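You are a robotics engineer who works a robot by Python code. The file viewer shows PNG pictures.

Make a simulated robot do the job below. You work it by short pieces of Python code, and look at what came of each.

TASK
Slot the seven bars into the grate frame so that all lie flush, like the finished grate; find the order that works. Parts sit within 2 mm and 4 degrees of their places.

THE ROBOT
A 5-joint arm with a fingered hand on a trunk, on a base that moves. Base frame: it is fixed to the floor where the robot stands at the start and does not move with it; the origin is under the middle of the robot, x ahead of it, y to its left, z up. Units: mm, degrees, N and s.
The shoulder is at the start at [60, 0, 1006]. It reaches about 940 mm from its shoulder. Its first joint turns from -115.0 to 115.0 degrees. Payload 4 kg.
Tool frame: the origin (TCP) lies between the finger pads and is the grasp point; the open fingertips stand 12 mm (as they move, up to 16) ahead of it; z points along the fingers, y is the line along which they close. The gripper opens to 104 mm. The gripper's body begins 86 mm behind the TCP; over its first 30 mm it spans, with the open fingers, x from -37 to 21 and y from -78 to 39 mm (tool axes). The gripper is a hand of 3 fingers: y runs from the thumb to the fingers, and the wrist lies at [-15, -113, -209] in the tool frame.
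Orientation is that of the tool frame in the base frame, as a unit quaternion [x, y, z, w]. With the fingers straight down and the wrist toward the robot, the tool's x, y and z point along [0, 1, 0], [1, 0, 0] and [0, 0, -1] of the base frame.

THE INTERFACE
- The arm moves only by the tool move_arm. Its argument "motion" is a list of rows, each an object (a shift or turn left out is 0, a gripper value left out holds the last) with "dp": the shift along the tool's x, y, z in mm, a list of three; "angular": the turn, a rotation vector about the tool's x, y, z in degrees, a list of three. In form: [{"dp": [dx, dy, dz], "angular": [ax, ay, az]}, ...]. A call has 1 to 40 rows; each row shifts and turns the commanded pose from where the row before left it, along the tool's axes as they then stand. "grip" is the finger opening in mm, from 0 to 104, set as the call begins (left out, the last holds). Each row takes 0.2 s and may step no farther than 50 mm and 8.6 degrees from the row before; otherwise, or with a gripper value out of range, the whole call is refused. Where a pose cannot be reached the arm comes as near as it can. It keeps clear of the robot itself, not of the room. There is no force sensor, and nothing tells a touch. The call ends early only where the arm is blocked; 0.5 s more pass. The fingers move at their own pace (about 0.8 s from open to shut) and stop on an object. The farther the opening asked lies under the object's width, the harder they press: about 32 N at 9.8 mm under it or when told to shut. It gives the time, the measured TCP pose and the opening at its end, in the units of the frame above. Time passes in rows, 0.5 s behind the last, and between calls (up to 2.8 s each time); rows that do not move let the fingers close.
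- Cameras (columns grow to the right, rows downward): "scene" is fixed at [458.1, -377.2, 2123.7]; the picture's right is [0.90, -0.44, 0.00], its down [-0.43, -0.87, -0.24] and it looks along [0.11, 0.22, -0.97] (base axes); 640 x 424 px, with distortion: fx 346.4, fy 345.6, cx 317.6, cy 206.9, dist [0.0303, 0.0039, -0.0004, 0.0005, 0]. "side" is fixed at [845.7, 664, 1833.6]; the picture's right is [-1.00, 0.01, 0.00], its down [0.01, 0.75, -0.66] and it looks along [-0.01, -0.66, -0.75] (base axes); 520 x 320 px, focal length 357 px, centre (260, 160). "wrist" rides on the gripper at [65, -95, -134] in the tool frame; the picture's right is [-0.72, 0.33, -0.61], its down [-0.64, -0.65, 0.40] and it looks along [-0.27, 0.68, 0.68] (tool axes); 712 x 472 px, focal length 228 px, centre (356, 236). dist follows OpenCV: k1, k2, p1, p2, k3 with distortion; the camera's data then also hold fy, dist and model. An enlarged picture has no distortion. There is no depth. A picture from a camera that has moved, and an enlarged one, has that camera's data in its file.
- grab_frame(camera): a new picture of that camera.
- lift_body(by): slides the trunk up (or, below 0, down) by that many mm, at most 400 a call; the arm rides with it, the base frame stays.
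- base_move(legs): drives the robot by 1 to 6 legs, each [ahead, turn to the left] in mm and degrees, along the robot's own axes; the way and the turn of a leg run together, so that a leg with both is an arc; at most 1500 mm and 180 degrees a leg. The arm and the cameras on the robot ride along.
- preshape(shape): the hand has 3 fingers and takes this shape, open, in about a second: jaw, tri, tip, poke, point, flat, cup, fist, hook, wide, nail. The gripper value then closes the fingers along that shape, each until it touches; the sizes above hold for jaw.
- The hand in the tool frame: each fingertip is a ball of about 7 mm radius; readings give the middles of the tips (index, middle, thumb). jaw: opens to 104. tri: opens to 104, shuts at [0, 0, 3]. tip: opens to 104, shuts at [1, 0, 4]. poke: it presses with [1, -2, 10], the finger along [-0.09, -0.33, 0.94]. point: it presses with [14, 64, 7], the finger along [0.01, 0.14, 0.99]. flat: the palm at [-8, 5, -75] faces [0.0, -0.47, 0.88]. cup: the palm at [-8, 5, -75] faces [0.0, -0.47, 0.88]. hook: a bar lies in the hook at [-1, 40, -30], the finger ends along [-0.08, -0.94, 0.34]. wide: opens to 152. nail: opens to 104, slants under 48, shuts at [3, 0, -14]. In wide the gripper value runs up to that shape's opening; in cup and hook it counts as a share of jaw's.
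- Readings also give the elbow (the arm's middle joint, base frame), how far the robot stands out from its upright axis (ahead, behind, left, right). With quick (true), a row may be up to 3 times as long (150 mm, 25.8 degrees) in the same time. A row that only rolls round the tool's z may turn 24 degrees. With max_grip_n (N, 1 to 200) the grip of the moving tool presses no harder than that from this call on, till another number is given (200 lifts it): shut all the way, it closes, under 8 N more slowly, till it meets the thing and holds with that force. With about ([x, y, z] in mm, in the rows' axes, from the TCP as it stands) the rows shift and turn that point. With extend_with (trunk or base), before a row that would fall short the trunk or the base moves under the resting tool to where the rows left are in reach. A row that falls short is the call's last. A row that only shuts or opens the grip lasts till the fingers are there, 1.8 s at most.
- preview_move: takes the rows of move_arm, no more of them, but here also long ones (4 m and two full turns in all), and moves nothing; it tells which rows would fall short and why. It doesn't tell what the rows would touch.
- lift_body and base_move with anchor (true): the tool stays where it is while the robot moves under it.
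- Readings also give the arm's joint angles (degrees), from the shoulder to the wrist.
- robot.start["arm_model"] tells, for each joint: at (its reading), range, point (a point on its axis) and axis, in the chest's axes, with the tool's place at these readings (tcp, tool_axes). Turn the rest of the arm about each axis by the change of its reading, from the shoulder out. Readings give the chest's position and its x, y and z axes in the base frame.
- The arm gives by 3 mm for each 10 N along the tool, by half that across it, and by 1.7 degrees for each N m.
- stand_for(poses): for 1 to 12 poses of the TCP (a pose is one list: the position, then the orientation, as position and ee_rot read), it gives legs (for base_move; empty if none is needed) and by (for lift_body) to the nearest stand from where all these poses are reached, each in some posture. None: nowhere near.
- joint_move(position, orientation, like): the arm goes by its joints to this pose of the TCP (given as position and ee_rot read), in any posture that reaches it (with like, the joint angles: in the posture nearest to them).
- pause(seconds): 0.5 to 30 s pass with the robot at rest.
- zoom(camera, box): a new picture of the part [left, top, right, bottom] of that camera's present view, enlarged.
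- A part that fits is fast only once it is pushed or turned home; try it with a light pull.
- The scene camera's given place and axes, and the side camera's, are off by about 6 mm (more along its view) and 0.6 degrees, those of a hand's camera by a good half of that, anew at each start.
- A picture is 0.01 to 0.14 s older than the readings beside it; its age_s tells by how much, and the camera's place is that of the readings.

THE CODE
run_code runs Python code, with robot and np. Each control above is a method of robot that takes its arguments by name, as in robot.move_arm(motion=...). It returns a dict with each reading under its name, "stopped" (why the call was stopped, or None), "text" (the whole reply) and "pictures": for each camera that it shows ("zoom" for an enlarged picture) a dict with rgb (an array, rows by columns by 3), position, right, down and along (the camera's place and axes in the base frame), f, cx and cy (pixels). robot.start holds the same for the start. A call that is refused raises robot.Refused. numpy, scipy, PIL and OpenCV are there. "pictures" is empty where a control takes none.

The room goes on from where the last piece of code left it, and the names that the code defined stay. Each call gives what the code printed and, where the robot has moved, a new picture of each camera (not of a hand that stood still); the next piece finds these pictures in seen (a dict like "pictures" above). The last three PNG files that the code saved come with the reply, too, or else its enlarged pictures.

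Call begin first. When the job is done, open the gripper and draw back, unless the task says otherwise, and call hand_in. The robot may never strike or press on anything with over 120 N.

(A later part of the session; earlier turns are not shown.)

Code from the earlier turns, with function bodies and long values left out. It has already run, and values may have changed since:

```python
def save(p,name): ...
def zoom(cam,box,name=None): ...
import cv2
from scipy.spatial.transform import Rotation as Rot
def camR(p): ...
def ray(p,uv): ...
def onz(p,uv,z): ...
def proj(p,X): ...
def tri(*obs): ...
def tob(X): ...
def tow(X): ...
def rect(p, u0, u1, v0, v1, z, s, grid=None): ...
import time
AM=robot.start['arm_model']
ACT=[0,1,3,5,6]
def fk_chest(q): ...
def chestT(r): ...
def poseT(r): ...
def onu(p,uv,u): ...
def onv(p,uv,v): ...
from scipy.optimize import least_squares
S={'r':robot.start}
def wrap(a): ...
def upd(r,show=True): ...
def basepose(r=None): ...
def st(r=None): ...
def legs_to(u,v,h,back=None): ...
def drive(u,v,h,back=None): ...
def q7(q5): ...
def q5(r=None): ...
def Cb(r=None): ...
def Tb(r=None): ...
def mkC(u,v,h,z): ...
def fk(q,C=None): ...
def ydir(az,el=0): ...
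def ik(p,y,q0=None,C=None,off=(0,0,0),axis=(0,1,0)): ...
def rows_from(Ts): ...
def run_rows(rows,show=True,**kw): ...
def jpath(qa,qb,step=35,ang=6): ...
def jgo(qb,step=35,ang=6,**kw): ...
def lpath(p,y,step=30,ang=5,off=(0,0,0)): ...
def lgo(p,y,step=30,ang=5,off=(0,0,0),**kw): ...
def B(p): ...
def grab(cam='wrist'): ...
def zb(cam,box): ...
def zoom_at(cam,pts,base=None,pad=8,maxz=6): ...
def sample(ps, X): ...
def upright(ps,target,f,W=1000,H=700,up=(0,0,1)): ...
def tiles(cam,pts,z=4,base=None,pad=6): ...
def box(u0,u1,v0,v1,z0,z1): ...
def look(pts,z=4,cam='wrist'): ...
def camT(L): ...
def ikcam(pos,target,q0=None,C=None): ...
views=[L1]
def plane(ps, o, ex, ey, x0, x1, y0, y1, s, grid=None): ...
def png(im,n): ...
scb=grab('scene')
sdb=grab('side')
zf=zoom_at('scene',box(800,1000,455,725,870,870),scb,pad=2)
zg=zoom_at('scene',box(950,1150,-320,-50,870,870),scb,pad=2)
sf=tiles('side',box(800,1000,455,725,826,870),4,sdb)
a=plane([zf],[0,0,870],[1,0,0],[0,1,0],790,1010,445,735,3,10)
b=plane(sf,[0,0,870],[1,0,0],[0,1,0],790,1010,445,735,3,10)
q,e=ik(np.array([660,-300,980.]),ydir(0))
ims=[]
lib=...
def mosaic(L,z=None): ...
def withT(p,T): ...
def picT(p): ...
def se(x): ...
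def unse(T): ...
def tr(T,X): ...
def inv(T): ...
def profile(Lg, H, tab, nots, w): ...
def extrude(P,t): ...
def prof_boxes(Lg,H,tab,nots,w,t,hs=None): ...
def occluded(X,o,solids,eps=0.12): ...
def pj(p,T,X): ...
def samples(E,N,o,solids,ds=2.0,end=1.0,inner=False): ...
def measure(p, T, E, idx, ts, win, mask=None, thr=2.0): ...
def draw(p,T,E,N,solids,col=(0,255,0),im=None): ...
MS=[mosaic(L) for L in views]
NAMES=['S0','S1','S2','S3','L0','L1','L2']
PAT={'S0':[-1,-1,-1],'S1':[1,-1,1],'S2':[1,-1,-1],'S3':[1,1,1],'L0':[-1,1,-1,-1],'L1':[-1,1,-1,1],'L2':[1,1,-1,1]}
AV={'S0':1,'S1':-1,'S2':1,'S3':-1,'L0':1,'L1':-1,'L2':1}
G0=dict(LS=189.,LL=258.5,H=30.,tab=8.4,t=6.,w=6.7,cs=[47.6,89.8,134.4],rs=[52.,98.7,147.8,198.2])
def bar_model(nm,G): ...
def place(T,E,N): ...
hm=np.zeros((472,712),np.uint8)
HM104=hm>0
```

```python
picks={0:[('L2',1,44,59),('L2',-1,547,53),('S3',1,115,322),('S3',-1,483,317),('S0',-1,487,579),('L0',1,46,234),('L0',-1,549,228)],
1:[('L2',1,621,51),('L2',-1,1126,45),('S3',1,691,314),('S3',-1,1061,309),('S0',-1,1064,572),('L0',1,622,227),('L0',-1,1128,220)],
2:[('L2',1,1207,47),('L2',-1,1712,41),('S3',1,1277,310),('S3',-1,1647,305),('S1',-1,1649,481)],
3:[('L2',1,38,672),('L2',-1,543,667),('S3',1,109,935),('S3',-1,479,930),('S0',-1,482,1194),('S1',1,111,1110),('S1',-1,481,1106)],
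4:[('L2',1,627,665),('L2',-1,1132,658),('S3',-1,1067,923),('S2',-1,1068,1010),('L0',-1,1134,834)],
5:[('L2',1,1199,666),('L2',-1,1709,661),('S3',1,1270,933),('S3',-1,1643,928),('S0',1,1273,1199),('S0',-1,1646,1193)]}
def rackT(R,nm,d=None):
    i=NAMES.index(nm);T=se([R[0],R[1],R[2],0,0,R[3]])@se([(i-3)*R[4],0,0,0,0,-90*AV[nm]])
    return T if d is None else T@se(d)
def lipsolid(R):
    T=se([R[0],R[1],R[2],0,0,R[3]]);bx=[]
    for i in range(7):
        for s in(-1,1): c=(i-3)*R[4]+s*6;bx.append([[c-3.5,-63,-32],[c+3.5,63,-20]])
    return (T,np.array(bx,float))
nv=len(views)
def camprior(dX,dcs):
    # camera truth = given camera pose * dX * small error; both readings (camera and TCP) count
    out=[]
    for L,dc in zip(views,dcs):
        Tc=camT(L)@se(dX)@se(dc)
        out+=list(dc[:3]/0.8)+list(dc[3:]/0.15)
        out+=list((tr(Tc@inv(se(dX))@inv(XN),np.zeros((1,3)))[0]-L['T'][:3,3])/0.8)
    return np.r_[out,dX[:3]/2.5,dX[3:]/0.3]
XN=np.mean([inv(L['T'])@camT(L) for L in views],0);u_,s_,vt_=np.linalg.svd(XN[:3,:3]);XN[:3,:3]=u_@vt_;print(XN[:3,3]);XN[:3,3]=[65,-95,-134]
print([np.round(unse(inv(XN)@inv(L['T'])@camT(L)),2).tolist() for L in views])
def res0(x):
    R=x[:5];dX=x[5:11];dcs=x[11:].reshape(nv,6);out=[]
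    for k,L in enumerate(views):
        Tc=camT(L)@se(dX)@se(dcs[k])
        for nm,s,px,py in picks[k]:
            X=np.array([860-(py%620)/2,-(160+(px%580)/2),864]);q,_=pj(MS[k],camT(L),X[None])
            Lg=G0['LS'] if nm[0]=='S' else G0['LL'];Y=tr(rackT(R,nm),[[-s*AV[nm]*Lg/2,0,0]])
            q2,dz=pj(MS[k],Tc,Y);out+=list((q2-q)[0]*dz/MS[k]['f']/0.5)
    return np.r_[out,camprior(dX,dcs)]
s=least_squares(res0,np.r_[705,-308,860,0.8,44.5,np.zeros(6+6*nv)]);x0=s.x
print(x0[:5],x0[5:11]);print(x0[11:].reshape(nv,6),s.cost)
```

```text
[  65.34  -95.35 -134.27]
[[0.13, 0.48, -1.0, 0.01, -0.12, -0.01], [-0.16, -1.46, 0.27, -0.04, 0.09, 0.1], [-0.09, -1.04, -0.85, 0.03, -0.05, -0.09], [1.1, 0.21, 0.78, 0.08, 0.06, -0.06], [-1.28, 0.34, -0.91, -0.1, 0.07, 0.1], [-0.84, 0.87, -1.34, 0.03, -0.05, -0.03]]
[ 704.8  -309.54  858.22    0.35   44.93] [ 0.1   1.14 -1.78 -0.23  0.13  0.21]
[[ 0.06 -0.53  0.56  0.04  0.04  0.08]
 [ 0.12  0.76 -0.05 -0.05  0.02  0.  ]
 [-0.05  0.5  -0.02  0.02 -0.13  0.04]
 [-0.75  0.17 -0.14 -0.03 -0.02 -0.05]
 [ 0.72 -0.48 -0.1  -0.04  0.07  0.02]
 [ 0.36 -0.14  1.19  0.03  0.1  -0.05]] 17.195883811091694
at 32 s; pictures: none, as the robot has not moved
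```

```python
def g2v(G): return np.r_[G['LS'],G['LL'],G['H'],G['tab'],G['t'],G['w'],G['cs'],G['rs']]
def v2g(v): return dict(LS=v[0],LL=v[1],H=v[2],tab=v[3],t=v[4],w=v[5],cs=list(v[6:9]),rs=list(v[9:13]))
def rack_model(R,G,ds,names=NAMES):
    Es=[];Ns=[];so=[];own=[]
    for nm in names:
        d=ds[NAMES.index(nm)];E,N,Bx=bar_model(nm,G);T=rackT(R,nm,[d[0],d[1],0,d[2],0,d[3]]);E,N=place(T,E,N);Es.append(E);Ns.append(N);so.append((T,Bx));own+=[nm]*len(E)
    return np.concatenate(Es),np.concatenate(Ns),so+[lipsolid(R)],np.array(own)
def unp(x): return x[:5],x[5:11],x[11:11+6*nv].reshape(nv,6),v2g(x[11+6*nv:24+6*nv]),x[24+6*nv:].reshape(7,4)
def nobottom(E,idx,zt): return ~((E[idx,0,2]<zt-28)&(E[idx,1,2]<zt-28))
x=np.r_[x0,g2v(G0),np.zeros(28)]
def rob(r,c): return np.sign(r)*np.sqrt(np.log1p((r/c)**2))
t0=time.time()
for win in (1.6,1.0,0.7,0.5):
    R,dX,dcs,G,ds=unp(x);E,N,so,own=rack_model(R,G,ds);obs=[]
    for k,L in enumerate(views):
        Tc=camT(L)@se(dX)@se(dcs[k]);idx,ts,sil=samples(E,N,Tc[:3,3],so,ds=2.0,end=1.2);m=nobottom(E,idx,R[2]);idx,ts=idx[m],ts[m]
        kp,q,n,mpp,g=measure(MS[k],Tc,E,idx,ts,win,HM104);obs.append((idx[kp],ts[kp],q,n,mpp))
    def res1(x,raw=False):
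        R,dX,dcs,G,ds=unp(x);E,N,so,own=rack_model(R,G,ds);out=[]
        for k,L in enumerate(views):
            idx,ts,q,n,mpp=obs[k];q2,_=pj(MS[k],camT(L)@se(dX)@se(dcs[k]),E[idx,0]+(E[idx,1]-E[idx,0])*ts[:,None]);out.append(((q2-q)*n).sum(1)*mpp)
        if raw: return out
        return np.r_[rob(np.concatenate(out),win/3)*0.6,camprior(dX,dcs),(ds/[0.5,0.4,1.5,0.2]).ravel()]
    x=least_squares(res1,x,max_nfev=12).x
    print(win,[(len(o),round(float(np.median(np.abs(o))),3)) for o in res1(x,True)],time.time()-t0)
R,dX,dcs,G,ds=unp(x);print(R,dX);print(dcs);print(g2v(G));print(ds)
E,N,so,own=rack_model(R,G,ds)
k=0;Tc=camT(views[k])@se(dX)@se(dcs[k]);u=upright([withT(MS[k],Tc)],[740,-305,850],1500,1400,950)
png(draw(u,picT(u),E,N,so),'a.png')
```

```text
1.6 [(1098, 0.042), (1087, 0.044), (821, 0.052), (1035, 0.044), (491, 0.068), (946, 0.047)] 9.159303188323975
1.0 [(1115, 0.038), (1095, 0.041), (832, 0.05), (1049, 0.043), (496, 0.061), (955, 0.041)] 17.434919595718384
0.7 [(1113, 0.038), (1093, 0.039), (834, 0.048), (1049, 0.041), (498, 0.058), (956, 0.041)] 25.815183877944946
0.5 [(1113, 0.036), (1095, 0.037), (834, 0.047), (1049, 0.04), (496, 0.055), (955, 0.04)] 36.798184871673584
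[ 707.08 -309.16  854.57    0.34   45.31] [-0.24  0.31 -0.47 -0.3   0.05  0.31]
[[-0.26 -0.43  0.69 -0.03  0.04  0.03]
 [ 0.33  1.18 -0.1   0.01 -0.03 -0.05]
 [-0.43  0.29 -0.05  0.03 -0.01  0.07]
 [-0.6  -0.02  0.05 -0.04 -0.   -0.03]
 [ 0.81 -0.62  0.43 -0.   -0.02  0.04]
 [ 0.63 -0.19  0.48 -0.03  0.08  0.  ]]
[190.92 261.42  29.95   8.55   5.79   6.82  48.14  90.47 135.74  52.13  99.49 148.96 200.22]
[[-0.04 -0.01 -0.31 -0.  ]
 [ 0.02 -0.01  0.06  0.  ]
 [ 0.01  0.01 -0.06 -0.  ]
 [-0.02  0.01  0.09  0.  ]
 [ 0.01 -0.01  0.1   0.01]
 [-0.02 -0.02 -0.1   0.01]
 [ 0.01 -0.01  0.21  0.01]]
at 32 s; pictures: a.png
```

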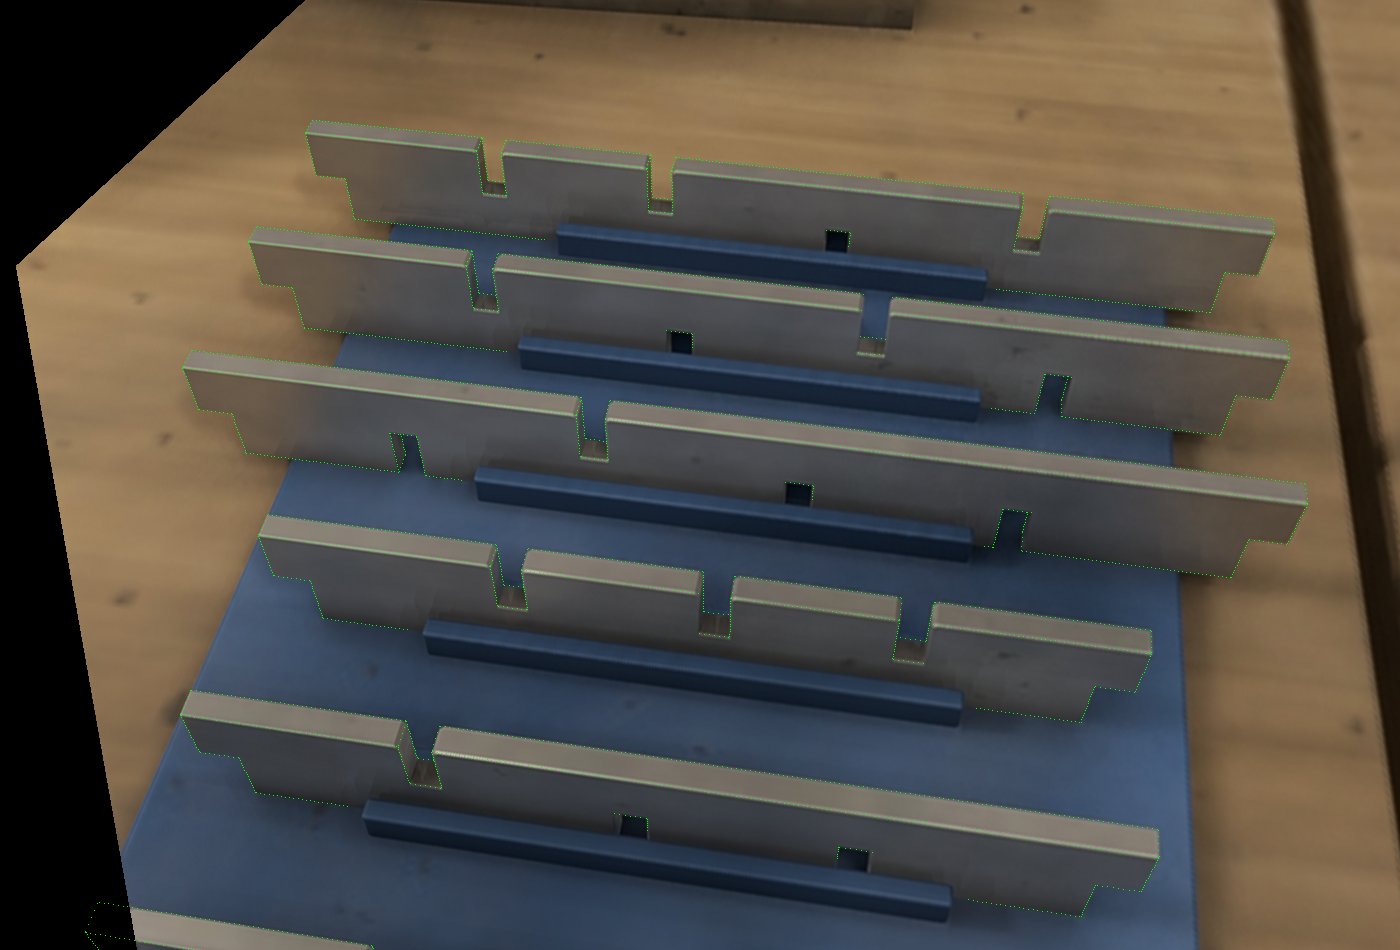

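```python
xr=x.copy()
b=basepose()
for cz in (1136,1250,1350):
    C=mkC(b[0],b[1],b[2],cz)
    for p,az in [([700,-230,1000],180-10),([700,-230,1000],180+30),([660,-200,980],180+25),([720,-300,1020],180-30),([620,-250,1020],180-25)]:
        best=None
        for sg in(1,-1):
            q,e=ik(np.array(p,float),ydir(az),[0,50,70,90,sg*160],C)
            if best is None or e<best[1]: best=(q,e)
        print(cz,p,az,best[0],round(best[1],2))
print()
for uc in (150,180,200):
  for cz in (1050,1136,1250):
    for u,z in ((794,846),(794,920),(571,846),(571,920)):
        C=mkC(uc,-230,0,cz);q,e=min((ik(np.array([u,-309,z],float),ydir(180),[0,50,70,90,sg*160],C) for sg in(1,-1)),key=lambda a:a[1])
        print(uc,cz,u,z,q,round(e,2),'xel %.1f'%np.degrees(np.arcsin(fk(q,C)[2,0])))
```

```text
1136 [700, -230, 1000] 170 [  -5.51   54.33   59.    106.37 -155.12] 0.0
1136 [700, -230, 1000] 210 [ -1.72  53.34  60.11 107.83 149.16] 0.0
1136 [660, -200, 980] 205 [ -6.9   45.75  76.52  96.05 162.39] 0.0
1136 [720, -300, 1020] 150 [   2.12   60.17   47.18  115.   -139.94] 14.06
1136 [620, -250, 1020] 155 [  -5.63   45.4    76.79  104.89 -134.46] 0.0
1250 [700, -230, 1000] 170 [  -5.51   64.38   59.32   96.01 -155.13] 0.0
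1250 [700, -230, 1000] 210 [ -1.71  63.27  60.74  97.26 149.16] 0.0
1250 [660, -200, 980] 205 [ -6.9   56.96  76.24  85.13 162.39] 0.0
1250 [720, -300, 1020] 150 [   1.76   75.79   36.59  113.03 -137.92] 0.0
1250 [620, -250, 1020] 155 [  -5.63   56.55   76.64   93.89 -134.46] 0.0
1350 [700, -230, 1000] 170 [  -5.51   76.72   52.3    90.69 -155.13] 0.0
1350 [700, -230, 1000] 210 [ -1.71  75.41  54.23  91.63 149.16] 0.0
1350 [660, -200, 980] 205 [ -6.9   69.43  70.22  78.68 162.38] 0.0
1350 [720, -300, 1020] 150 [   1.76   93.92   17.2   114.29 -137.93] 0.0
1350 [620, -250, 1020] 155 [  -5.63   68.98   70.76   87.34 -134.47] 0.0

150 1050 794 846 [  6.73  76.95  24.45 115.   171.64] 6.84 xel -5.0
150 1050 794 920 [  6.67  65.99  33.8  115.   171.84] 18.13 xel -4.7
150 1050 571 846 [ 11.43  35.73 104.5   77.64 165.64] 0.0 xel -8.8
150 1050 571 920 [ 11.43  27.82 103.04  87.02 165.64] 0.0 xel -8.8
150 1136 794 846 [  6.73  90.15  12.29 114.03 171.61] 7.14 xel -5.0
150 1136 794 920 [  6.73  78.85  22.69 115.   171.62] 5.94 xel -5.0
150 1136 571 846 [ 11.43  46.62 102.96  68.29 165.63] 0.0 xel -8.8
150 1136 571 920 [ 11.43  37.15 104.49  76.23 165.64] 0.0 xel -8.8
150 1250 794 846 [  6.68  99.    12.29 103.11 171.77] 24.17 xel -4.7
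150 1250 794 920 [  6.72  93.31  12.29 110.34 171.66] 11.58 xel -4.9
150 1250 571 846 [ 11.43  62.93  95.54  59.4  165.63] 0.0 xel -8.8
150 1250 571 920 [ 11.43  52.15 101.06  64.66 165.63] 0.0 xel -8.8
180 1050 794 846 [  7.15  67.42  43.24 106.67 171.04] 0.0 xel -5.4
180 1050 794 920 [  7.15  62.69  40.23 114.41 171.04] 0.0 xel -5.4
180 1050 571 846 [ 12.6   32.39 110.86  74.81 164.16] 0.0 xel -9.7
180 1050 571 920 [ 12.6   23.95 109.4   84.72 164.16] 0.0 xel -9.7
180 1136 794 846 [  7.15  76.29  40.16 100.88 171.03] 0.0 xel -5.4
180 1136 794 920 [  7.15  68.45  43.24 105.65 171.04] 0.0 xel -5.4
180 1136 571 846 [ 12.6   43.93 109.29  64.84 164.15] 0.0 xel -9.7
180 1136 571 920 [ 12.6   33.91 110.85  73.3  164.16] 0.0 xel -9.7
180 1250 794 846 [  7.15  99.83  12.29 105.01 171.06] 1.73 xel -5.4
180 1250 794 920 [  7.15  81.85  35.8   99.68 171.03] 0.0 xel -5.4
180 1250 571 846 [ 12.6   60.91 101.86  55.3  164.15] 0.0 xel -9.7
180 1250 571 920 [ 12.6   49.73 107.38  60.96 164.15] 0.0 xel -9.7
200 1050 794 846 [  7.44  62.06  53.69 101.61 170.67] 0.0 xel -5.7
200 1050 794 920 [  7.44  56.78  51.39 109.19 170.67] 0.0 xel -5.7
200 1050 571 846 [ 13.51  30.28 114.89  73.06 162.99] 0.0 xel -10.4
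200 1050 571 920 [ 13.51  21.46 113.42  83.36 162.99] 0.0 xel -10.4
200 1136 794 846 [  7.44  70.77  51.34  95.25 170.67] 0.0 xel -5.7
200 1136 794 920 [  7.44  63.12  53.68 100.56 170.67] 0.0 xel -5.7
200 1136 571 846 [ 13.52  42.29 113.3   62.65 162.99] 0.0 xel -10.4
200 1136 571 920 [ 13.51  31.86 114.88  71.49 162.99] 0.0 xel -10.4
200 1250 794 846 [  7.44  87.45  37.43  92.48 170.67] 0.0 xel -5.7
200 1250 794 920 [  7.44  75.79  48.24  93.33 170.67] 0.0 xel -5.7
200 1250 571 846 [ 13.52  59.78 105.79  52.66 162.98] 0.0 xel -10.4
200 1250 571 920 [ 13.52  48.29 111.35  58.59 162.99] 0.0 xel -10.4
at 32 s; pictures: none, as the robot has not moved
```

```python
def link_frames(q,C):
    q=q7(q);T=np.eye(4);out={}
    for i in ACT:
        out[i]=tr(C@T,[AM['point'][i]])[0]
        ax=np.array(AM['axis'][i]);ax=ax/np.linalg.norm(ax);pt=np.array(AM['point'][i]);R=Rot.from_rotvec(ax*np.radians(q[i]-AM['at'][i])).as_matrix()
        A=np.eye(4);A[:3,:3]=R;A[:3,3]=pt-R@pt;T=T@A
    return out
def spheres(q,C=None,g=20,held=None):
    C=Cb() if C is None else C;T=fk(q,C);h=g/2+7
    hs=[([6,h,4],8),([-11,h,4],8),([0,-h,3],8),([-2,h+18,-25],22),([-2,h+22,-55],24),([0,-h-16,-20],14),([0,-45,-50],20),([0,-45,-80],24),([-6,20,-85],32),([-8,-15,-108],36),([-12,-50,-130],48),([-15,-80,-165],52),([68,-102,-141],28),([45,-100,-165],25)]
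    P=[(tr(T,[c])[0],r,'hand%d'%i) for i,(c,r) in enumerate(hs)]
    lf=link_frames(q,C)
    P+=[(lf[5]+(lf[3]-lf[5])*t,58,'fore') for t in np.linspace(0,1,7)]+[(lf[3]+(lf[1]-lf[3])*t,70,'upper') for t in np.linspace(0,1,5)]
    if held: P+=[(tr(T,[[x,0,8]])[0],20,'bar') for x in np.linspace(-held,held,7)]
    return P
def segd(p,a,b):
    a,b=np.array(a,float),np.array(b,float);t=np.clip((p-a)@(b-a)/((b-a)@(b-a)),0,1);return np.linalg.norm(p-a-t*(b-a))
def boxd(p,lo,hi): return np.linalg.norm(np.maximum(np.maximum(np.array(lo)-p,p-np.array(hi)),0))
sgn_pts=np.array([(1-s)*((1-t)*np.array(a)+t*np.array(b))+s*((1-t)*np.array([984,401,1088.])+t*np.array([938,-16,1088.])) for a,b in(([835,415,826],[790,0,826]),([1130,385,826],[1085,-32,826])) for s in np.linspace(0,1,16) for t in np.linspace(0,1,24)])
def obst(p):
    return {'bench':boxd(p,[495,-2000,780],[1180,770,826]),'sign':np.linalg.norm(sgn_pts-p,axis=1).min(),'torch':min(segd(p,[697,638,826],[697,638,988])-9,segd(p,[697,638,826],[697,638,925])-26,boxd(p,[720,615,826],[750,660,925])),
     'ext':segd(p,[1100,1060,560],[1100,1060,1020])-90,'wall':(1110 if(p[1]<560 and p[2]>950) else 1180)-p[0],'grate':boxd(p,[945,-335,826],[1150,-65,875]),'next':boxd(p,[600,-760,826],[800,-500,945]),'parts':boxd(p,[715,220,826],[775,530,890])}
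def clear(qs,C=None,g=20,held=None,skip=()):
    best={}
    for q in qs:
        for c,r,n in spheres(q,C,g,held):
            for k,d in obst(c).items():
                if k not in skip and (k not in best or d-r<best[k][0]): best[k]=(round(float(d-r)),n)
    return dict(sorted(best.items(),key=lambda a:a[1][0])[:4])
def jclear(qb,qa=None,**kw):
    qa=q5() if qa is None else np.array(qa,float);return clear([qa+(np.array(qb)-qa)*t for t in np.linspace(0,1,15)],**kw)
def ikr(p,az,C=None,sg=None):
    return min((ik(np.array(p,float),ydir(az),[0,50,70,90,s*160],C) for s in((1,-1) if sg is None else (sg,))),key=lambda a:a[1])
upd(robot.move_arm(motion=[{}],grip=104))
upd(robot.lift_body(by=114))
seq=[([660,-200,1000],205,1),([700,-230,1000],210,1),([690,-250,1010],240,1)]
for p,az,sg in seq:
    q,e=ikr(p,az,sg=sg);c=jclear(q,g=104);print(q,e,c)
    if e>0.5 or min(v[0] for v in c.values())<50: print('skip');continue
    jgo(q,ang=7)
    L=look(box(545,860,-445,-170,825,860),3);views.append(L);MS.append(mosaic(L))
```

```text
t 37.1 stop None tcp [ 661.08 -297.98  982.6 ] yaz 0.07 yel 0.29 xel -2.26 grip 96.4 base [ 135.25 -290.99    4.11] cz 1135.7 q [7.0, 13.3, 131.1, -1.7, -3.7]
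t 39.3 stop None tcp [ 659.91 -296.74 1094.7 ] yaz 0.07 yel 0.29 xel -2.26 grip 96.4 base [ 136.13 -289.74    4.11] cz 1248.9 q [7.0, 13.3, 131.1, -1.8, -3.7]
[ -6.76  54.48  77.11  86.76 162.21] 4.571973821903065e-13 {'bench': (146, 'hand0'), 'next': (185, 'hand4'), 'sign': (200, 'fore'), 'grate': (245, 'hand5')}
t 45.7 stop None tcp [ 659.34 -201.49 1000.9 ] yaz -155.03 yel 0.14 xel -10.88 grip 96.4 base [ 136.36 -289.76    4.11] cz 1248.9 q [-6.7, 54.5, 77.2, 86.8, 162.2]
[ -1.58  62.95  61.19  97.17 148.98] 5.455616528150423e-13 {'bench': (160, 'hand0'), 'sign': (197, 'fore'), 'grate': (214, 'hand5'), 'next': (216, 'hand4')}
t 52.2 stop None tcp [ 699.34 -232.75 1001.7 ] yaz -150.07 yel 0.09 xel -20.08 grip 96.4 base [ 136.34 -289.98    4.11] cz 1249.0 q [-1.3, 62.9, 61.2, 97.3, 148.6]
[  0.3   73.24  47.49 115.   111.41] 58.06854501346201 {'bench': (160, 'hand0'), 'grate': (173, 'hand12'), 'next': (179, 'hand4'), 'sign': (194, 'fore')}
skip
at 56 s; pictures: scene, wrist, side, 107_zoom.png, 108_zoom.png, 109_zoom.png
```

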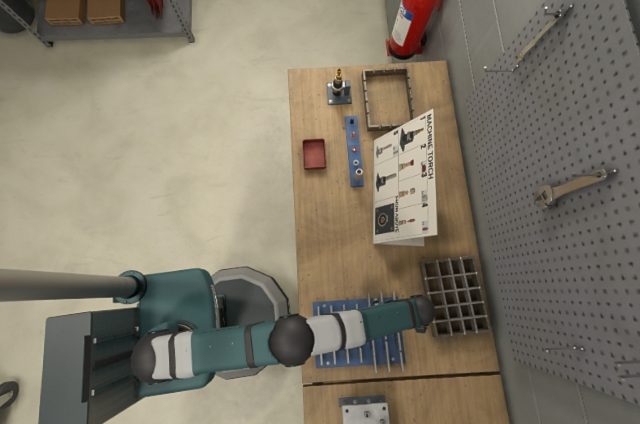

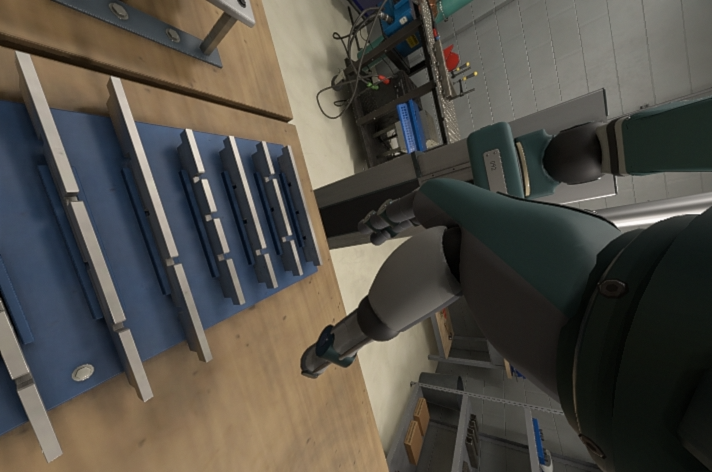

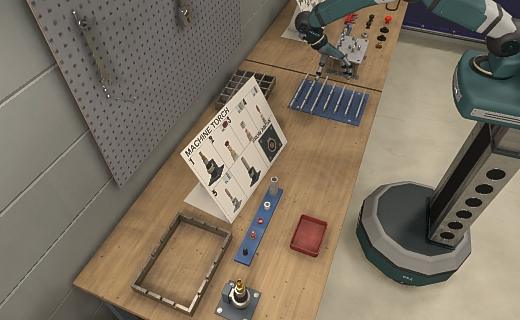

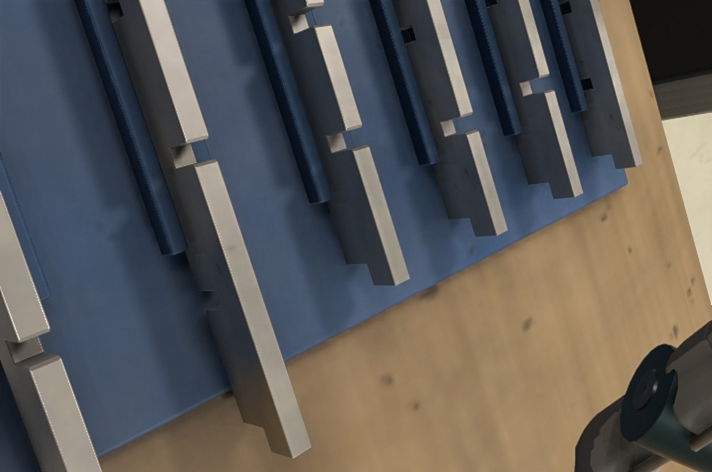

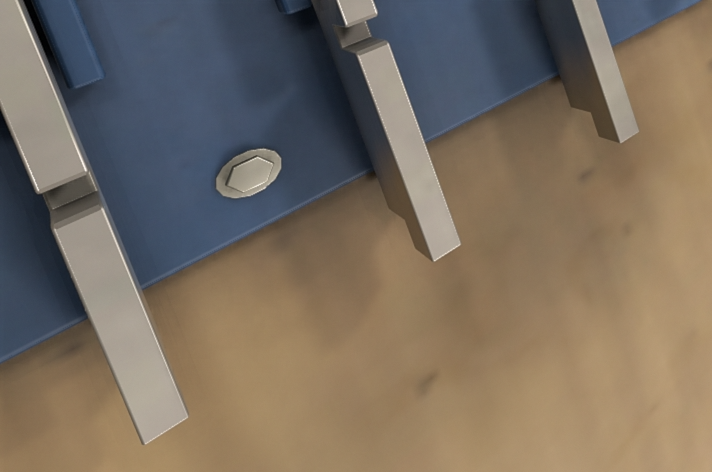

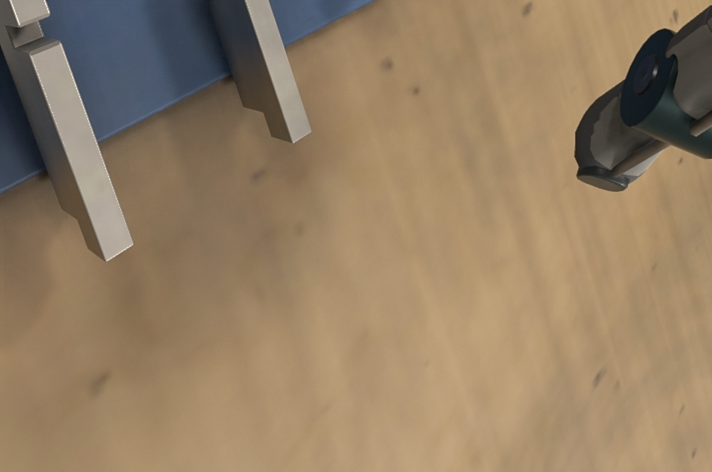

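```python
def addview():
    L=look(box(545,860,-445,-170,825,860),3);views.append(L);MS.append(mosaic(L))
for p,az,sg in [([680,-200,1080],195,1),([690,-210,950],200,1)]:
    q,e=ikr(p,az,sg=sg);c=jclear(q,g=104);print(q,e,c)
    if e>0.5 or min(v[0] for v in c.values())<50: print('skip');continue
    jgo(q,ang=7);addview()
q,e=ikr([660,-200,1020],205,sg=1);jgo(q)
for p,y in [([600,-380,1120],ydir(-10,-10)),([560,-390,930],ydir(-15,-5)),([700,-400,960],ydir(-15,-30))]:
    q,e=ik(np.array(p,float),y,[10,20,120,0,0]);c=jclear(q,g=104);print(q,e,c)
    if e>0.5 or min(v[0] for v in c.values())<50: print('skip');continue
    jgo(q,ang=7);addview()
print(len(views))
png(np.vstack([np.hstack([views[i]['ps'][0]['rgb'][::2,::2] for i in range(6,len(views))])]),'a.png')
```

```text
[ -6.39  49.35  71.89  96.01 172.  ] 11.609635716848102 {'bench': (161, 'hand0'), 'sign': (206, 'fore'), 'grate': (214, 'hand5'), 'next': (214, 'hand4')}
skip
[ -5.36  64.09  66.9   86.74 166.78] 3.409356542772525e-13 {'bench': (111, 'hand0'), 'sign': (170, 'fore'), 'grate': (193, 'hand5'), 'next': (214, 'hand4')}
t 59.5 stop None tcp [ 689.38 -208.52  950.7 ] yaz -160.10 yel -0.20 xel -7.71 grip 96.4 base [ 136.25 -290.02    4.11] cz 1248.9 q [-5.6, 64.1, 66.8, 86.5, 167.2]
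t 66.2 stop None tcp [ 659.25 -199.47 1022.8 ] yaz -155.21 yel -0.01 xel -10.87 grip 96.4 base [ 136.08 -289.87    4.11] cz 1248.9 q [-6.7, 52.1, 77.4, 88.8, 162.4]
[ 18.84   6.07 131.44  15.38  -5.82] 7.285239921103895e-13 {'next': (162, 'hand4'), 'bench': (180, 'hand0'), 'sign': (212, 'fore'), 'grate': (259, 'hand5')}
t 72.7 stop None tcp [ 602.12 -380.7  1119.8 ] yaz -9.74 yel -10.01 xel -2.74 grip 96.4 base [ 136.4  -289.85    4.11] cz 1248.9 q [18.8, 6.5, 131.4, 15.0, -6.0]
[ 22.06  36.07 141.23 -29.37  -3.67] 2.2266292234468955e-13 {'next': (67, 'hand3'), 'bench': (87, 'hand0'), 'grate': (295, 'hand3'), 'wall': (396, 'hand4')}
t 78.5 stop None tcp [ 558.7  -390.76  933.5 ] yaz -15.09 yel -5.26 xel -1.89 grip 96.4 base [ 136.12 -289.96    4.11] cz 1249.0 q [22.1, 35.4, 141.5, -28.8, -3.5]
[18.6  47.02 94.7  31.28  0.56] 1.067889108648906e-12 {'next': (49, 'hand4'), 'bench': (72, 'hand1'), 'grate': (176, 'hand4'), 'wall': (292, 'hand4')}
skip
11
at 82 s; pictures: scene, wrist, side, a.png
```

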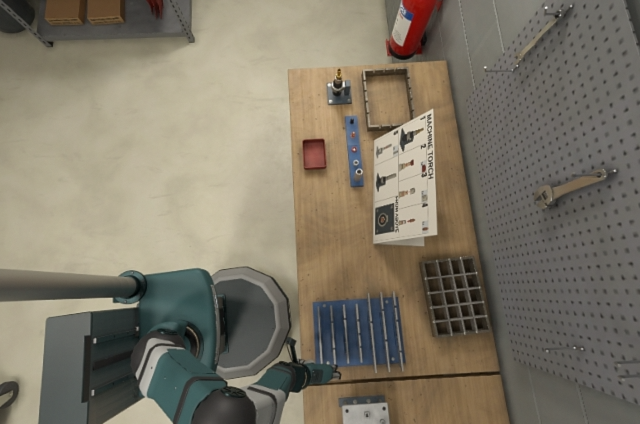

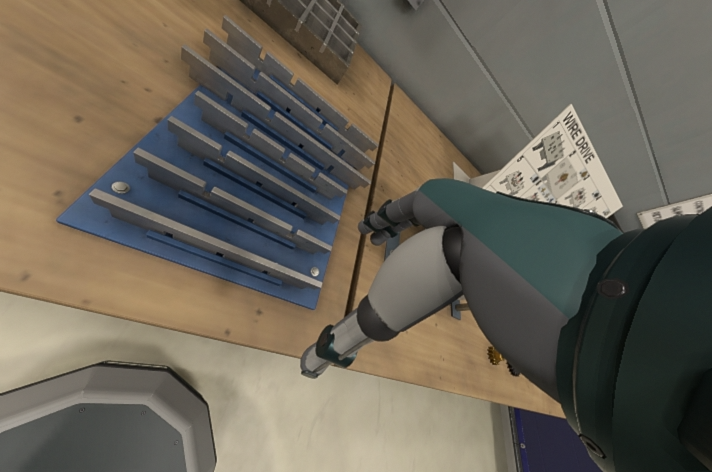

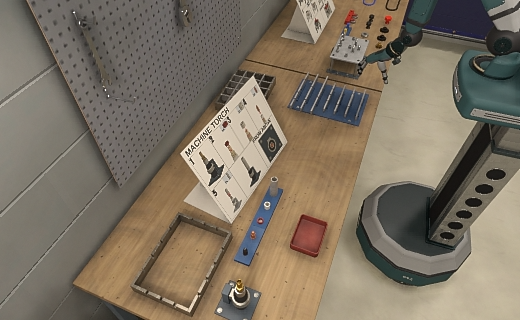

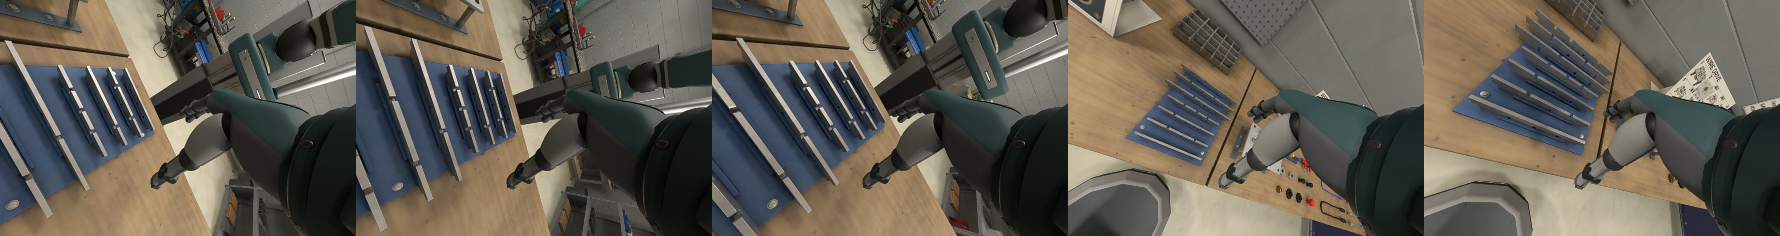

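```python
lib2=r'''
def fit_once(p,Tc,Tobj,E0,N0,so0,extra,mask,wins,prior=None,ds=2.0,inner=False,T0=None,flt=None):
    # fits the object's pose Tobj (model E0,N0,so0 in its own axes) with the camera fixed at Tc
    T0=Tobj.copy() if T0 is None else T0;T=Tobj.copy();prior=np.array([5,5,5,3,3,3.]) if prior is None else np.array(prior,float)
    E,N=place(T,E0,N0);idx,ts,sil=samples(E,N,Tc[:3,3],[(T@a,b) for a,b in so0]+list(extra),ds=ds,end=1.4,inner=inner)
    X0_=E0[idx,0]+(E0[idx,1]-E0[idx,0])*ts[:,None]
    if flt is not None:
        m=flt(X0_,E0[idx]);idx,ts,X0_,sil=idx[m],ts[m],X0_[m],sil[m]
    H=np.eye(6);r=np.zeros(0);kp=np.zeros(0,int)
    for win in wins:
        E,N=place(T,E0,N0);kp,q,n,mpp,g=measure(p,Tc,E,idx,ts,win,mask);X=X0_[kp];w0=np.where(sil[kp],1,0.3)
        if len(kp)<12: return T,0,np.full(6,99.),0,9
        for it in range(5):
            f=lambda TT:((pj(p,Tc,tr(TT,X))[0]-q)*n).sum(1)*mpp
            r=f(T);J=np.stack([(f(T@se(np.eye(6)[i]*0.01))-r)/0.01 for i in range(6)],1)
            c=max(win/3,0.12);w=w0/(1+(r/c)**2)/max(c,0.25)**2/4
            H=J.T@(J*w[:,None])+np.diag(1/prior**2);b=J.T@(r*w)+unse(inv(T0)@T)/prior**2
            T=T@se(-np.linalg.solve(H,b))
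        r=f(T)
    return T,float((np.exp(-0.5*(r/0.15)**2)*w0).sum()),np.sqrt(np.diag(np.linalg.inv(H))),len(kp),float(np.median(np.abs(r)))
def fit_obj(p,Tc,Tobj,E0,N0,so0,extra=(),mask=None,prior=None,spread=3.0,starts=None,inner=False,flt=None,wins=(3,2,1.2,0.7)):
    if starts is None:
        starts=[np.zeros(6)]+([s*spread*np.eye(6)[i] for i in range(3) for s in(-1,1)] if spread else [])
    c=[fit_once(p,Tc,Tobj@se(s),E0,N0,so0,extra,mask,wins,prior,3.0,inner,Tobj,flt) for s in starts]
    b=max(c,key=lambda a:a[1])
    return fit_once(p,Tc,b[0],E0,N0,so0,extra,mask,(0.7,0.5,0.4),prior,1.2,inner,Tobj,flt)
'''
exec(lib2);open('lib2.py','w').write(lib2)
R,dX,dcs,G,ds=unp(xr);k_=45/R[4];G=v2g(g2v(G)*k_);print(g2v(G))
Rz=np.array([0,0,0,0,45.]);RE,RN,RS,own=rack_model(Rz,G,np.zeros((7,4)))
Track=se([705.5,-309.3,857.5,0,0,0.34])
fl=lambda X,E:~((E[:,0,2]<-28)&(E[:,1,2]<-28))
t0=time.time();cal=[]
for k,L in enumerate(views):
    Tc=camT(L)@se(dX);T,scr,sg,n,med=fit_obj(MS[k],Tc,Track,RE,RN,RS,mask=HM104,flt=fl)
    cal.append((L,inv(T)@Tc));print(k,unse(T),round(scr),n,round(med,3),sg)
print(time.time()-t0)
```

```text
[189.63 259.64  29.75   8.5    5.75   6.78  47.81  89.85 134.82  51.78  98.81 147.95 198.86]
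0 [ 705.04 -309.12  856.8     0.      0.01    0.39] 1606 1789 0.036 [0.04 0.04 0.08 0.03 0.03 0.02]
1 [ 707.16 -308.44  856.74   -0.01   -0.03    0.28] 1575 1775 0.038 [0.03 0.05 0.08 0.03 0.03 0.02]
2 [ 706.68 -309.86  856.8    -0.05    0.06    0.37] 1186 1342 0.048 [0.02 0.07 0.11 0.06 0.05 0.02]
3 [ 706.44 -308.74  857.01    0.05   -0.02    0.36] 1472 1681 0.042 [0.04 0.06 0.09 0.04 0.03 0.02]
4 [ 706.73 -308.44  856.37   -0.09    0.      0.34] 655 796 0.053 [0.04 0.12 0.27 0.09 0.12 0.03]
5 [ 706.14 -307.69  857.2     0.04   -0.05    0.4 ] 1300 1543 0.041 [0.04 0.06 0.12 0.04 0.04 0.02]
6 [ 707.44 -309.78  856.05   -0.14   -0.12    0.24] 1143 1258 0.034 [0.03 0.07 0.12 0.05 0.05 0.02]
7 [ 707.61 -309.01  856.15    0.01   -0.      0.45] 1378 1553 0.037 [0.03 0.05 0.08 0.04 0.03 0.02]
8 [ 707.27 -307.84  856.53   -0.06   -0.04    0.31] 1312 1461 0.039 [0.03 0.05 0.08 0.04 0.04 0.02]
9 [ 704.8  -308.76  856.13    0.07    0.11    0.32] 1440 1745 0.051 [0.04 0.05 0.13 0.05 0.04 0.02]
10 [ 706.09 -308.14  856.55    0.08    0.04    0.23] 1673 1916 0.045 [0.05 0.03 0.06 0.02 0.02 0.02]
8.44180417060852
at 82 s; pictures: none, as the robot has not moved
```

```python
def rescal(x,raw=False):
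    Tr=se([x[0],x[1],x[2],0,0,x[3]]);dX=x[4:10];out=[]
    for L,Trc in cal:
        Trc=Trc.copy();Trc[:3,3]*=x[10];Tc=Tr@Trc;Tg=Tc@inv(se(dX))
        a=unse(inv(camT(L))@Tg);a[:3]=Tg[:3,3]-camT(L)[:3,3]
        Tt=Tg@inv(XN);b=unse(inv(L['T'])@Tt);b[:3]=Tt[:3,3]-L['T'][:3,3]
        out.append(np.r_[a,b] if raw else np.r_[a[:3]/0.7,a[3:]/0.08,b[:3]/0.7,b[3:]/0.1])
    return np.array(out) if raw else np.r_[np.concatenate(out),dX[:3]/3,dX[3:]/0.4]
s=least_squares(rescal,np.r_[706,-309,857,0.3,dX,1.0]);print(s.x,s.x[10]);print(np.sqrt(np.diag(np.linalg.inv(s.jac.T@s.jac)))*[1,1,1,1,1,1,1,1,1,1,100]);print(rescal(s.x,True))
xc=s.x
```

```text
[ 706.73 -309.17  855.26    0.34   -0.44    0.58   -0.3    -0.32    0.06    0.29    1.  ] 1.0037791774711953
[0.18 0.19 0.66 0.05 0.37 0.28 0.43 0.04 0.03 0.04 0.17]
[[ 1.09  0.04 -0.25 -0.01  0.01  0.05  0.12  0.53  0.09  0.06  0.1  -0.02]
 [-0.67 -0.88  0.01  0.03 -0.06 -0.03  0.59 -0.18  0.28 -0.03  0.03  0.07]
 [-0.33  0.37 -0.17  0.06 -0.02  0.09  0.36  1.34  0.84 -0.01  0.08 -0.09]
 [-0.1   0.25 -0.41 -0.02 -0.02 -0.02  1.16 -0.23  0.28 -0.04 -0.06 -0.07]
 [-0.04 -1.49  0.32 -0.02 -0.07  0.07 -0.34  0.33  0.37  0.05  0.08  0.19]
 [ 0.32 -1.07 -0.17 -0.02  0.07  0.02 -0.7   0.33  0.09 -0.01 -0.02 -0.01]
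 [-0.02  0.19  0.53  0.07  0.11 -0.14 -0.14  0.51 -0.33  0.08 -0.24 -0.05]
 [-0.35 -0.44  0.34 -0.06  0.    0.09 -0.13  1.32  0.12  0.14  0.09 -0.07]
 [-0.11 -1.43 -0.13  0.03  0.04 -0.04  1.13  0.02 -0.27  0.06 -0.1   0.02]
 [ 0.73  0.13  0.66  0.09  0.09  0.01 -1.88  0.48 -1.41 -0.05  0.03  0.08]
 [-0.14 -1.06 -0.3   0.1   0.04 -0.09 -0.56  0.95 -0.49 -0.01 -0.01  0.03]]
at 82 s; pictures: none, as the robot has not moved
```

```python
SC=1.002
s=least_squares(lambda y:rescal(np.r_[y,SC]),xc[:10]);xc=s.x;print(xc)
dX=xc[4:10];XC=XN@se(dX)     # true camera in tool axes
G=v2g(g2v(G)*SC);G['t']=5.85;print(g2v(G))
RK=np.array([xc[0],xc[1],xc[2],xc[3],45*SC])
def turn_to(h,tol=1.2):
    for i in range(3):
        d=wrap(h-basepose()[2])
        if abs(d)<tol: break
        r=upd(robot.base_move(legs=[[0,float(d)]]),False)
        if r['stopped']: st();raise RuntimeError(r['stopped'])
def ahead(d):
    r=upd(robot.base_move(legs=[[float(d),0]]),False)
    if r['stopped']: st();raise RuntimeError(r['stopped'])
def nav(u,v,back=False,seg=800,tol=1.2):
    while True:
        b=basepose();d=np.array([u,v])-b[:2];L=np.linalg.norm(d)
        if L<4: break
        turn_to(np.degrees(np.arctan2(d[1],d[0]))+(180 if back else 0),tol)
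        b=basepose();d=np.array([u,v])-b[:2];hv=ydir(b[2])[:2];L=d@hv
        n=int(np.ceil(abs(L)/seg));ahead(L/n);print('  at',basepose())
        if n==1: break
b=basepose()
q,e=ik(np.array([b[0]+60+400,b[1]+40,1130.]),ydir(b[2]),[0,20,120,0,0]);print(q,e,jclear(q,g=104))
jgo(q)
turn_to(92);print(basepose())
nav(70,1180)
st()
```

```text
[ 706.7  -309.2   855.68    0.34   -0.43    0.48   -0.1    -0.32    0.06    0.29]
[190.01 260.16  29.81   8.51   5.85   6.79  47.9   90.03 135.09  51.88  99.01 148.25 199.26]
[  1.04  -0.66 141.06   2.6   -1.3 ] 3.8179580258831155e-13 {'next': (67, 'hand3'), 'bench': (90, 'hand0'), 'grate': (291, 'hand3'), 'sign': (330, 'hand3')}
t 85.9 stop None tcp [ 594.43 -249.47 1128.  ] yaz 4.20 yel -0.03 xel -0.83 grip 96.4 base [ 136.3  -289.89    4.11] cz 1248.9 q [0.9, -0.3, 141.2, 2.1, -1.3]
[ 136.21 -289.93   91.22]
  at [106.31 421.88  92.36]
  at [  72.66 1166.31   92.65]
t 99.6 stop None tcp [  44.17 1628.08 1126.8 ] yaz 92.60 yel -0.08 xel -0.83 grip 96.4 base [  72.66 1166.31   92.65] cz 1249.0 q [1.0, -0.1, 141.1, 2.1, -1.3]
at 100 s; pictures: scene, wrist, side
```

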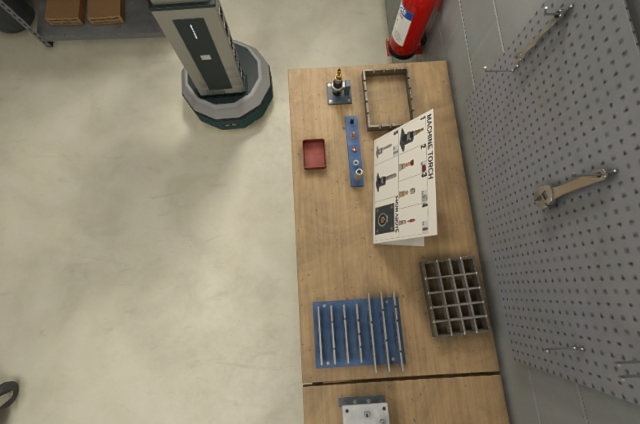

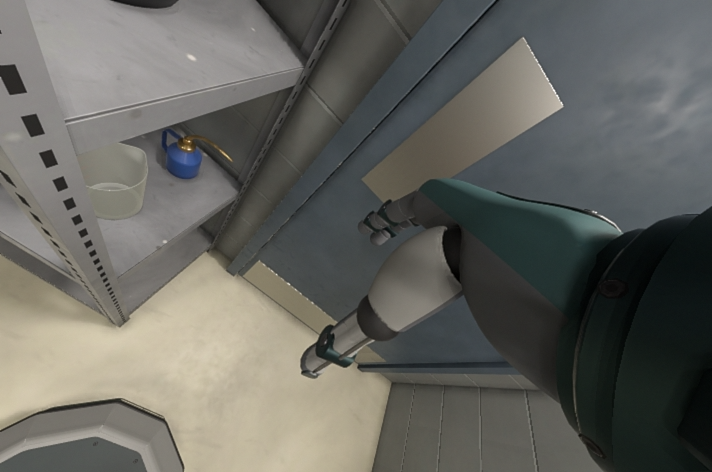

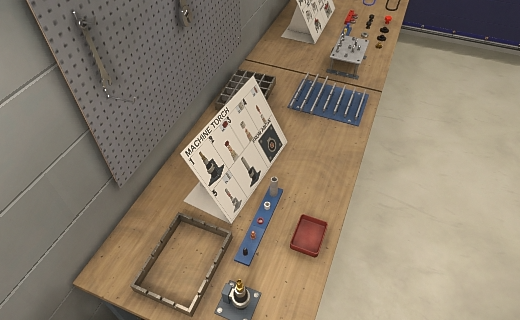

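```python
turn_to(1)
q=q5();q[0]=86;q[4]=0;print(jclear(q,g=104));jgo(q,step=45)
nav(560,1175);st();print(S['r']['stands out'])
```

```text
{'bench': (298, 'hand1'), 'torch': (307, 'hand3'), 'ext': (400, 'hand3'), 'parts': (443, 'hand3')}
t 110.7 stop None tcp [ 182.28  769.6  1126.9 ] yaz -85.19 yel -0.23 xel -0.04 grip 96.4 base [  72.64 1165.86    1.01] cz 1249.0 q [86.1, -0.1, 141.2, 2.1, 0.0]
  at [ 564.62 1173.61    0.84]
t 114.1 stop None tcp [ 673.17  776.34 1126.7 ] yaz -85.30 yel -0.11 xel -0.02 grip 96.4 base [ 564.62 1173.61    0.84] cz 1248.9 q [86.0, 0.0, 141.2, 2.0, 0.0]
[286.0, 286.0, 326.0, 477.0]
at 114 s; pictures: scene, wrist, side
```

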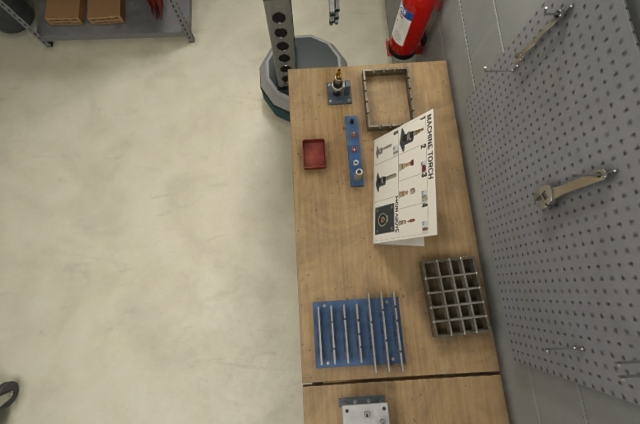

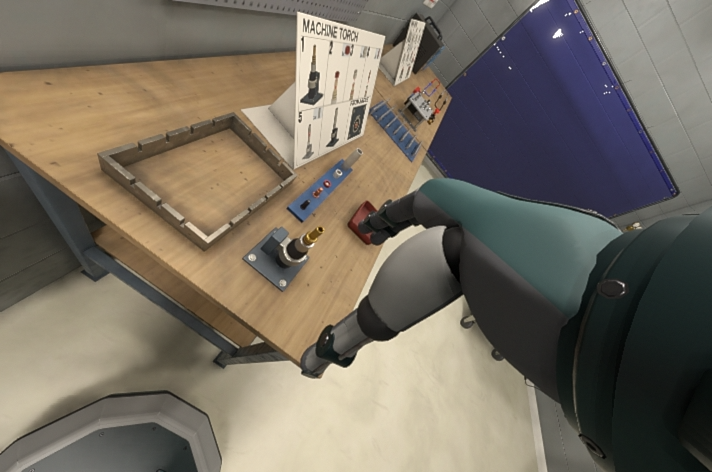

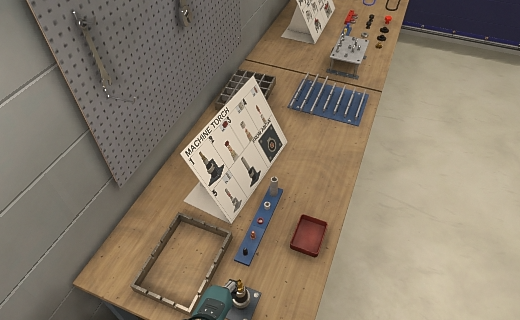

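```python
FB=box(800,1002,455,727,820,870)
fviews=[look(FB,4)]
def Tcam(L): return camT(L)@se(dX)
q=q5();q[0]=55;print(jclear(q,g=104));jgo(q)
p=grab();p=withT(p,picT(p)@se(dX));im=p['rgb'].copy()
for z in (560,700,850,950):
    a=np.linspace(0,2*np.pi,80);qq=proj(p,np.c_[1100+75*np.cos(a),1060+75*np.sin(a),np.full(80,z)])
    for x_,y_ in qq: cv2.circle(im,(int(x_),int(y_)),1,(0,255,0),-1)
png(im,'a.png')
```

```text
{'torch': (139, 'hand1'), 'ext': (224, 'hand2'), 'wall': (238, 'hand4'), 'bench': (287, 'hand0')}
t 120.6 stop None tcp [ 868.32  858.42 1126.8 ] yaz -54.03 yel -0.38 xel -0.30 grip 96.4 base [ 564.36 1174.48    0.84] cz 1248.8 q [55.3, -0.5, 141.4, 2.5, -0.6]
at 121 s; pictures: scene, wrist, side, a.png
```

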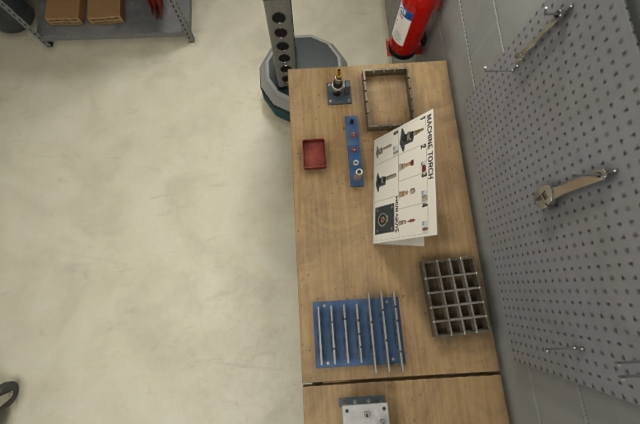

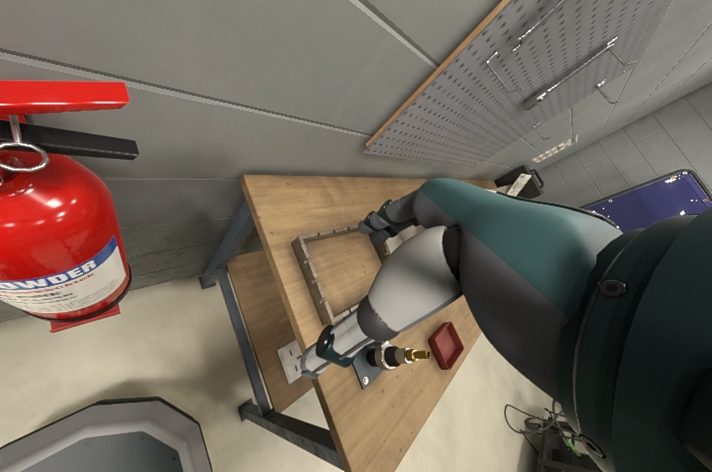

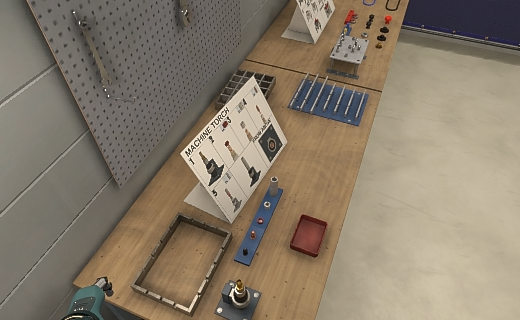

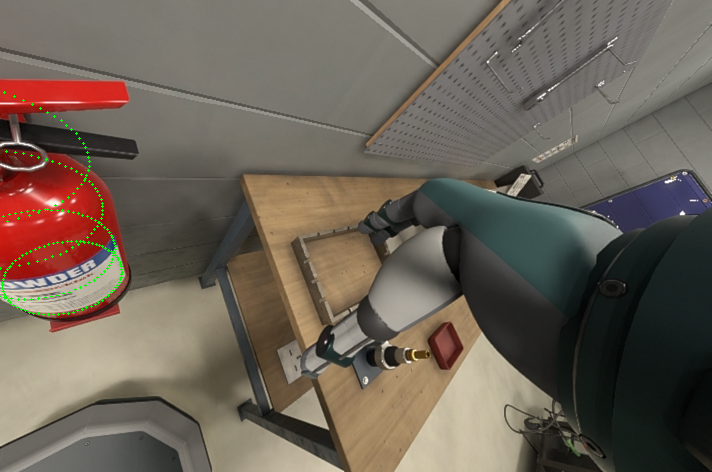

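```python
q=q5();q[0]=86;jgo(q)
ahead(735-basepose()[0]);st()
for p,az in [([860,640,1040],-90),([850,560,990],-100),([900,600,960],-115),([830,680,1060],-60)]:
    q,e=ik(np.array(p,float),ydir(az));c=jclear(q,g=104);print(q,e,c)
    if e>0.5 or min(v[0] for v in c.values())<40: print('skip');continue
    jgo(q);fviews.append(look(FB,3.5))
FM=[mosaic(L) for L in fviews]
ims=[plane([withT(M,Tcam(L))],[0,0,865],[1,0,0],[0,1,0],790,1015,445,740,2,20) for M,L in zip(FM,fviews)]
while len(ims)<6: ims.append(ims[0]*0)
png(np.vstack([np.hstack(ims[:3]),np.hstack(ims[3:6])]),'a.png')
```

```text
t 125.1 stop None tcp [ 675.17  776.76 1126.6 ] yaz -84.61 yel -0.13 xel 0.10 grip 96.4 base [ 564.49 1174.42    0.85] cz 1248.8 q [85.5, -0.1, 141.1, 2.2, 0.1]
t 127.1 stop None tcp [ 844.77  779.01 1126.3 ] yaz -84.36 yel -0.19 xel -0.26 grip 96.4 base [ 732.5  1176.32    1.12] cz 1249.6 q [85.7, -0.2, 141.2, 2.1, -0.2]
[ 85.95  29.9  117.18  -4.26   6.48] 3.196758225999518e-13 {'torch': (144, 'hand1'), 'parts': (163, 'hand1'), 'sign': (165, 'hand3'), 'bench': (201, 'hand1')}
t 129.5 stop None tcp [ 858.33  640.6  1039.4 ] yaz -90.09 yel -0.11 xel 3.96 grip 96.4 base [ 731.02 1176.24    1.11] cz 1249.7 q [86.0, 30.1, 116.9, -4.1, 6.4]
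[ 87.92  44.79 100.69  -3.66  16.6 ] 8.017805536947486e-13 {'parts': (101, 'hand1'), 'sign': (102, 'hand3'), 'torch': (119, 'hand2'), 'bench': (150, 'hand1')}
t 133.2 stop None tcp [850.32 561.7  990.3 ] yaz -99.76 yel 0.00 xel 10.16 grip 96.4 base [ 731.03 1176.46    1.11] cz 1249.8 q [87.8, 44.7, 100.8, -3.7, 16.6]
[ 83.82  46.54 113.1  -25.02  41.98] 3.642170919175598e-13 {'parts': (99, 'hand1'), 'sign': (101, 'hand3'), 'torch': (115, 'hand8'), 'bench': (117, 'hand1')}
t 137.9 stop None tcp [898.9  602.09 958.7 ] yaz -115.26 yel -0.25 xel 28.29 grip 96.4 base [ 730.99 1175.79    1.11] cz 1249.7 q [84.0, 46.5, 113.2, -24.8, 42.0]
[ 85.96  21.99 128.15 -11.71 -31.75] 5.305930300669699e-13 {'parts': (97, 'hand3'), 'torch': (113, 'hand8'), 'bench': (116, 'hand1'), 'sign': (120, 'hand3')}
t 144.0 stop None tcp [ 832.64  679.89 1059.1 ] yaz -59.63 yel 0.17 xel -20.67 grip 96.4 base [ 730.93 1176.2     1.11] cz 1249.7 q [85.7, 22.1, 128.2, -12.2, -31.8]
at 146 s; pictures: scene, wrist, side, a.png
```

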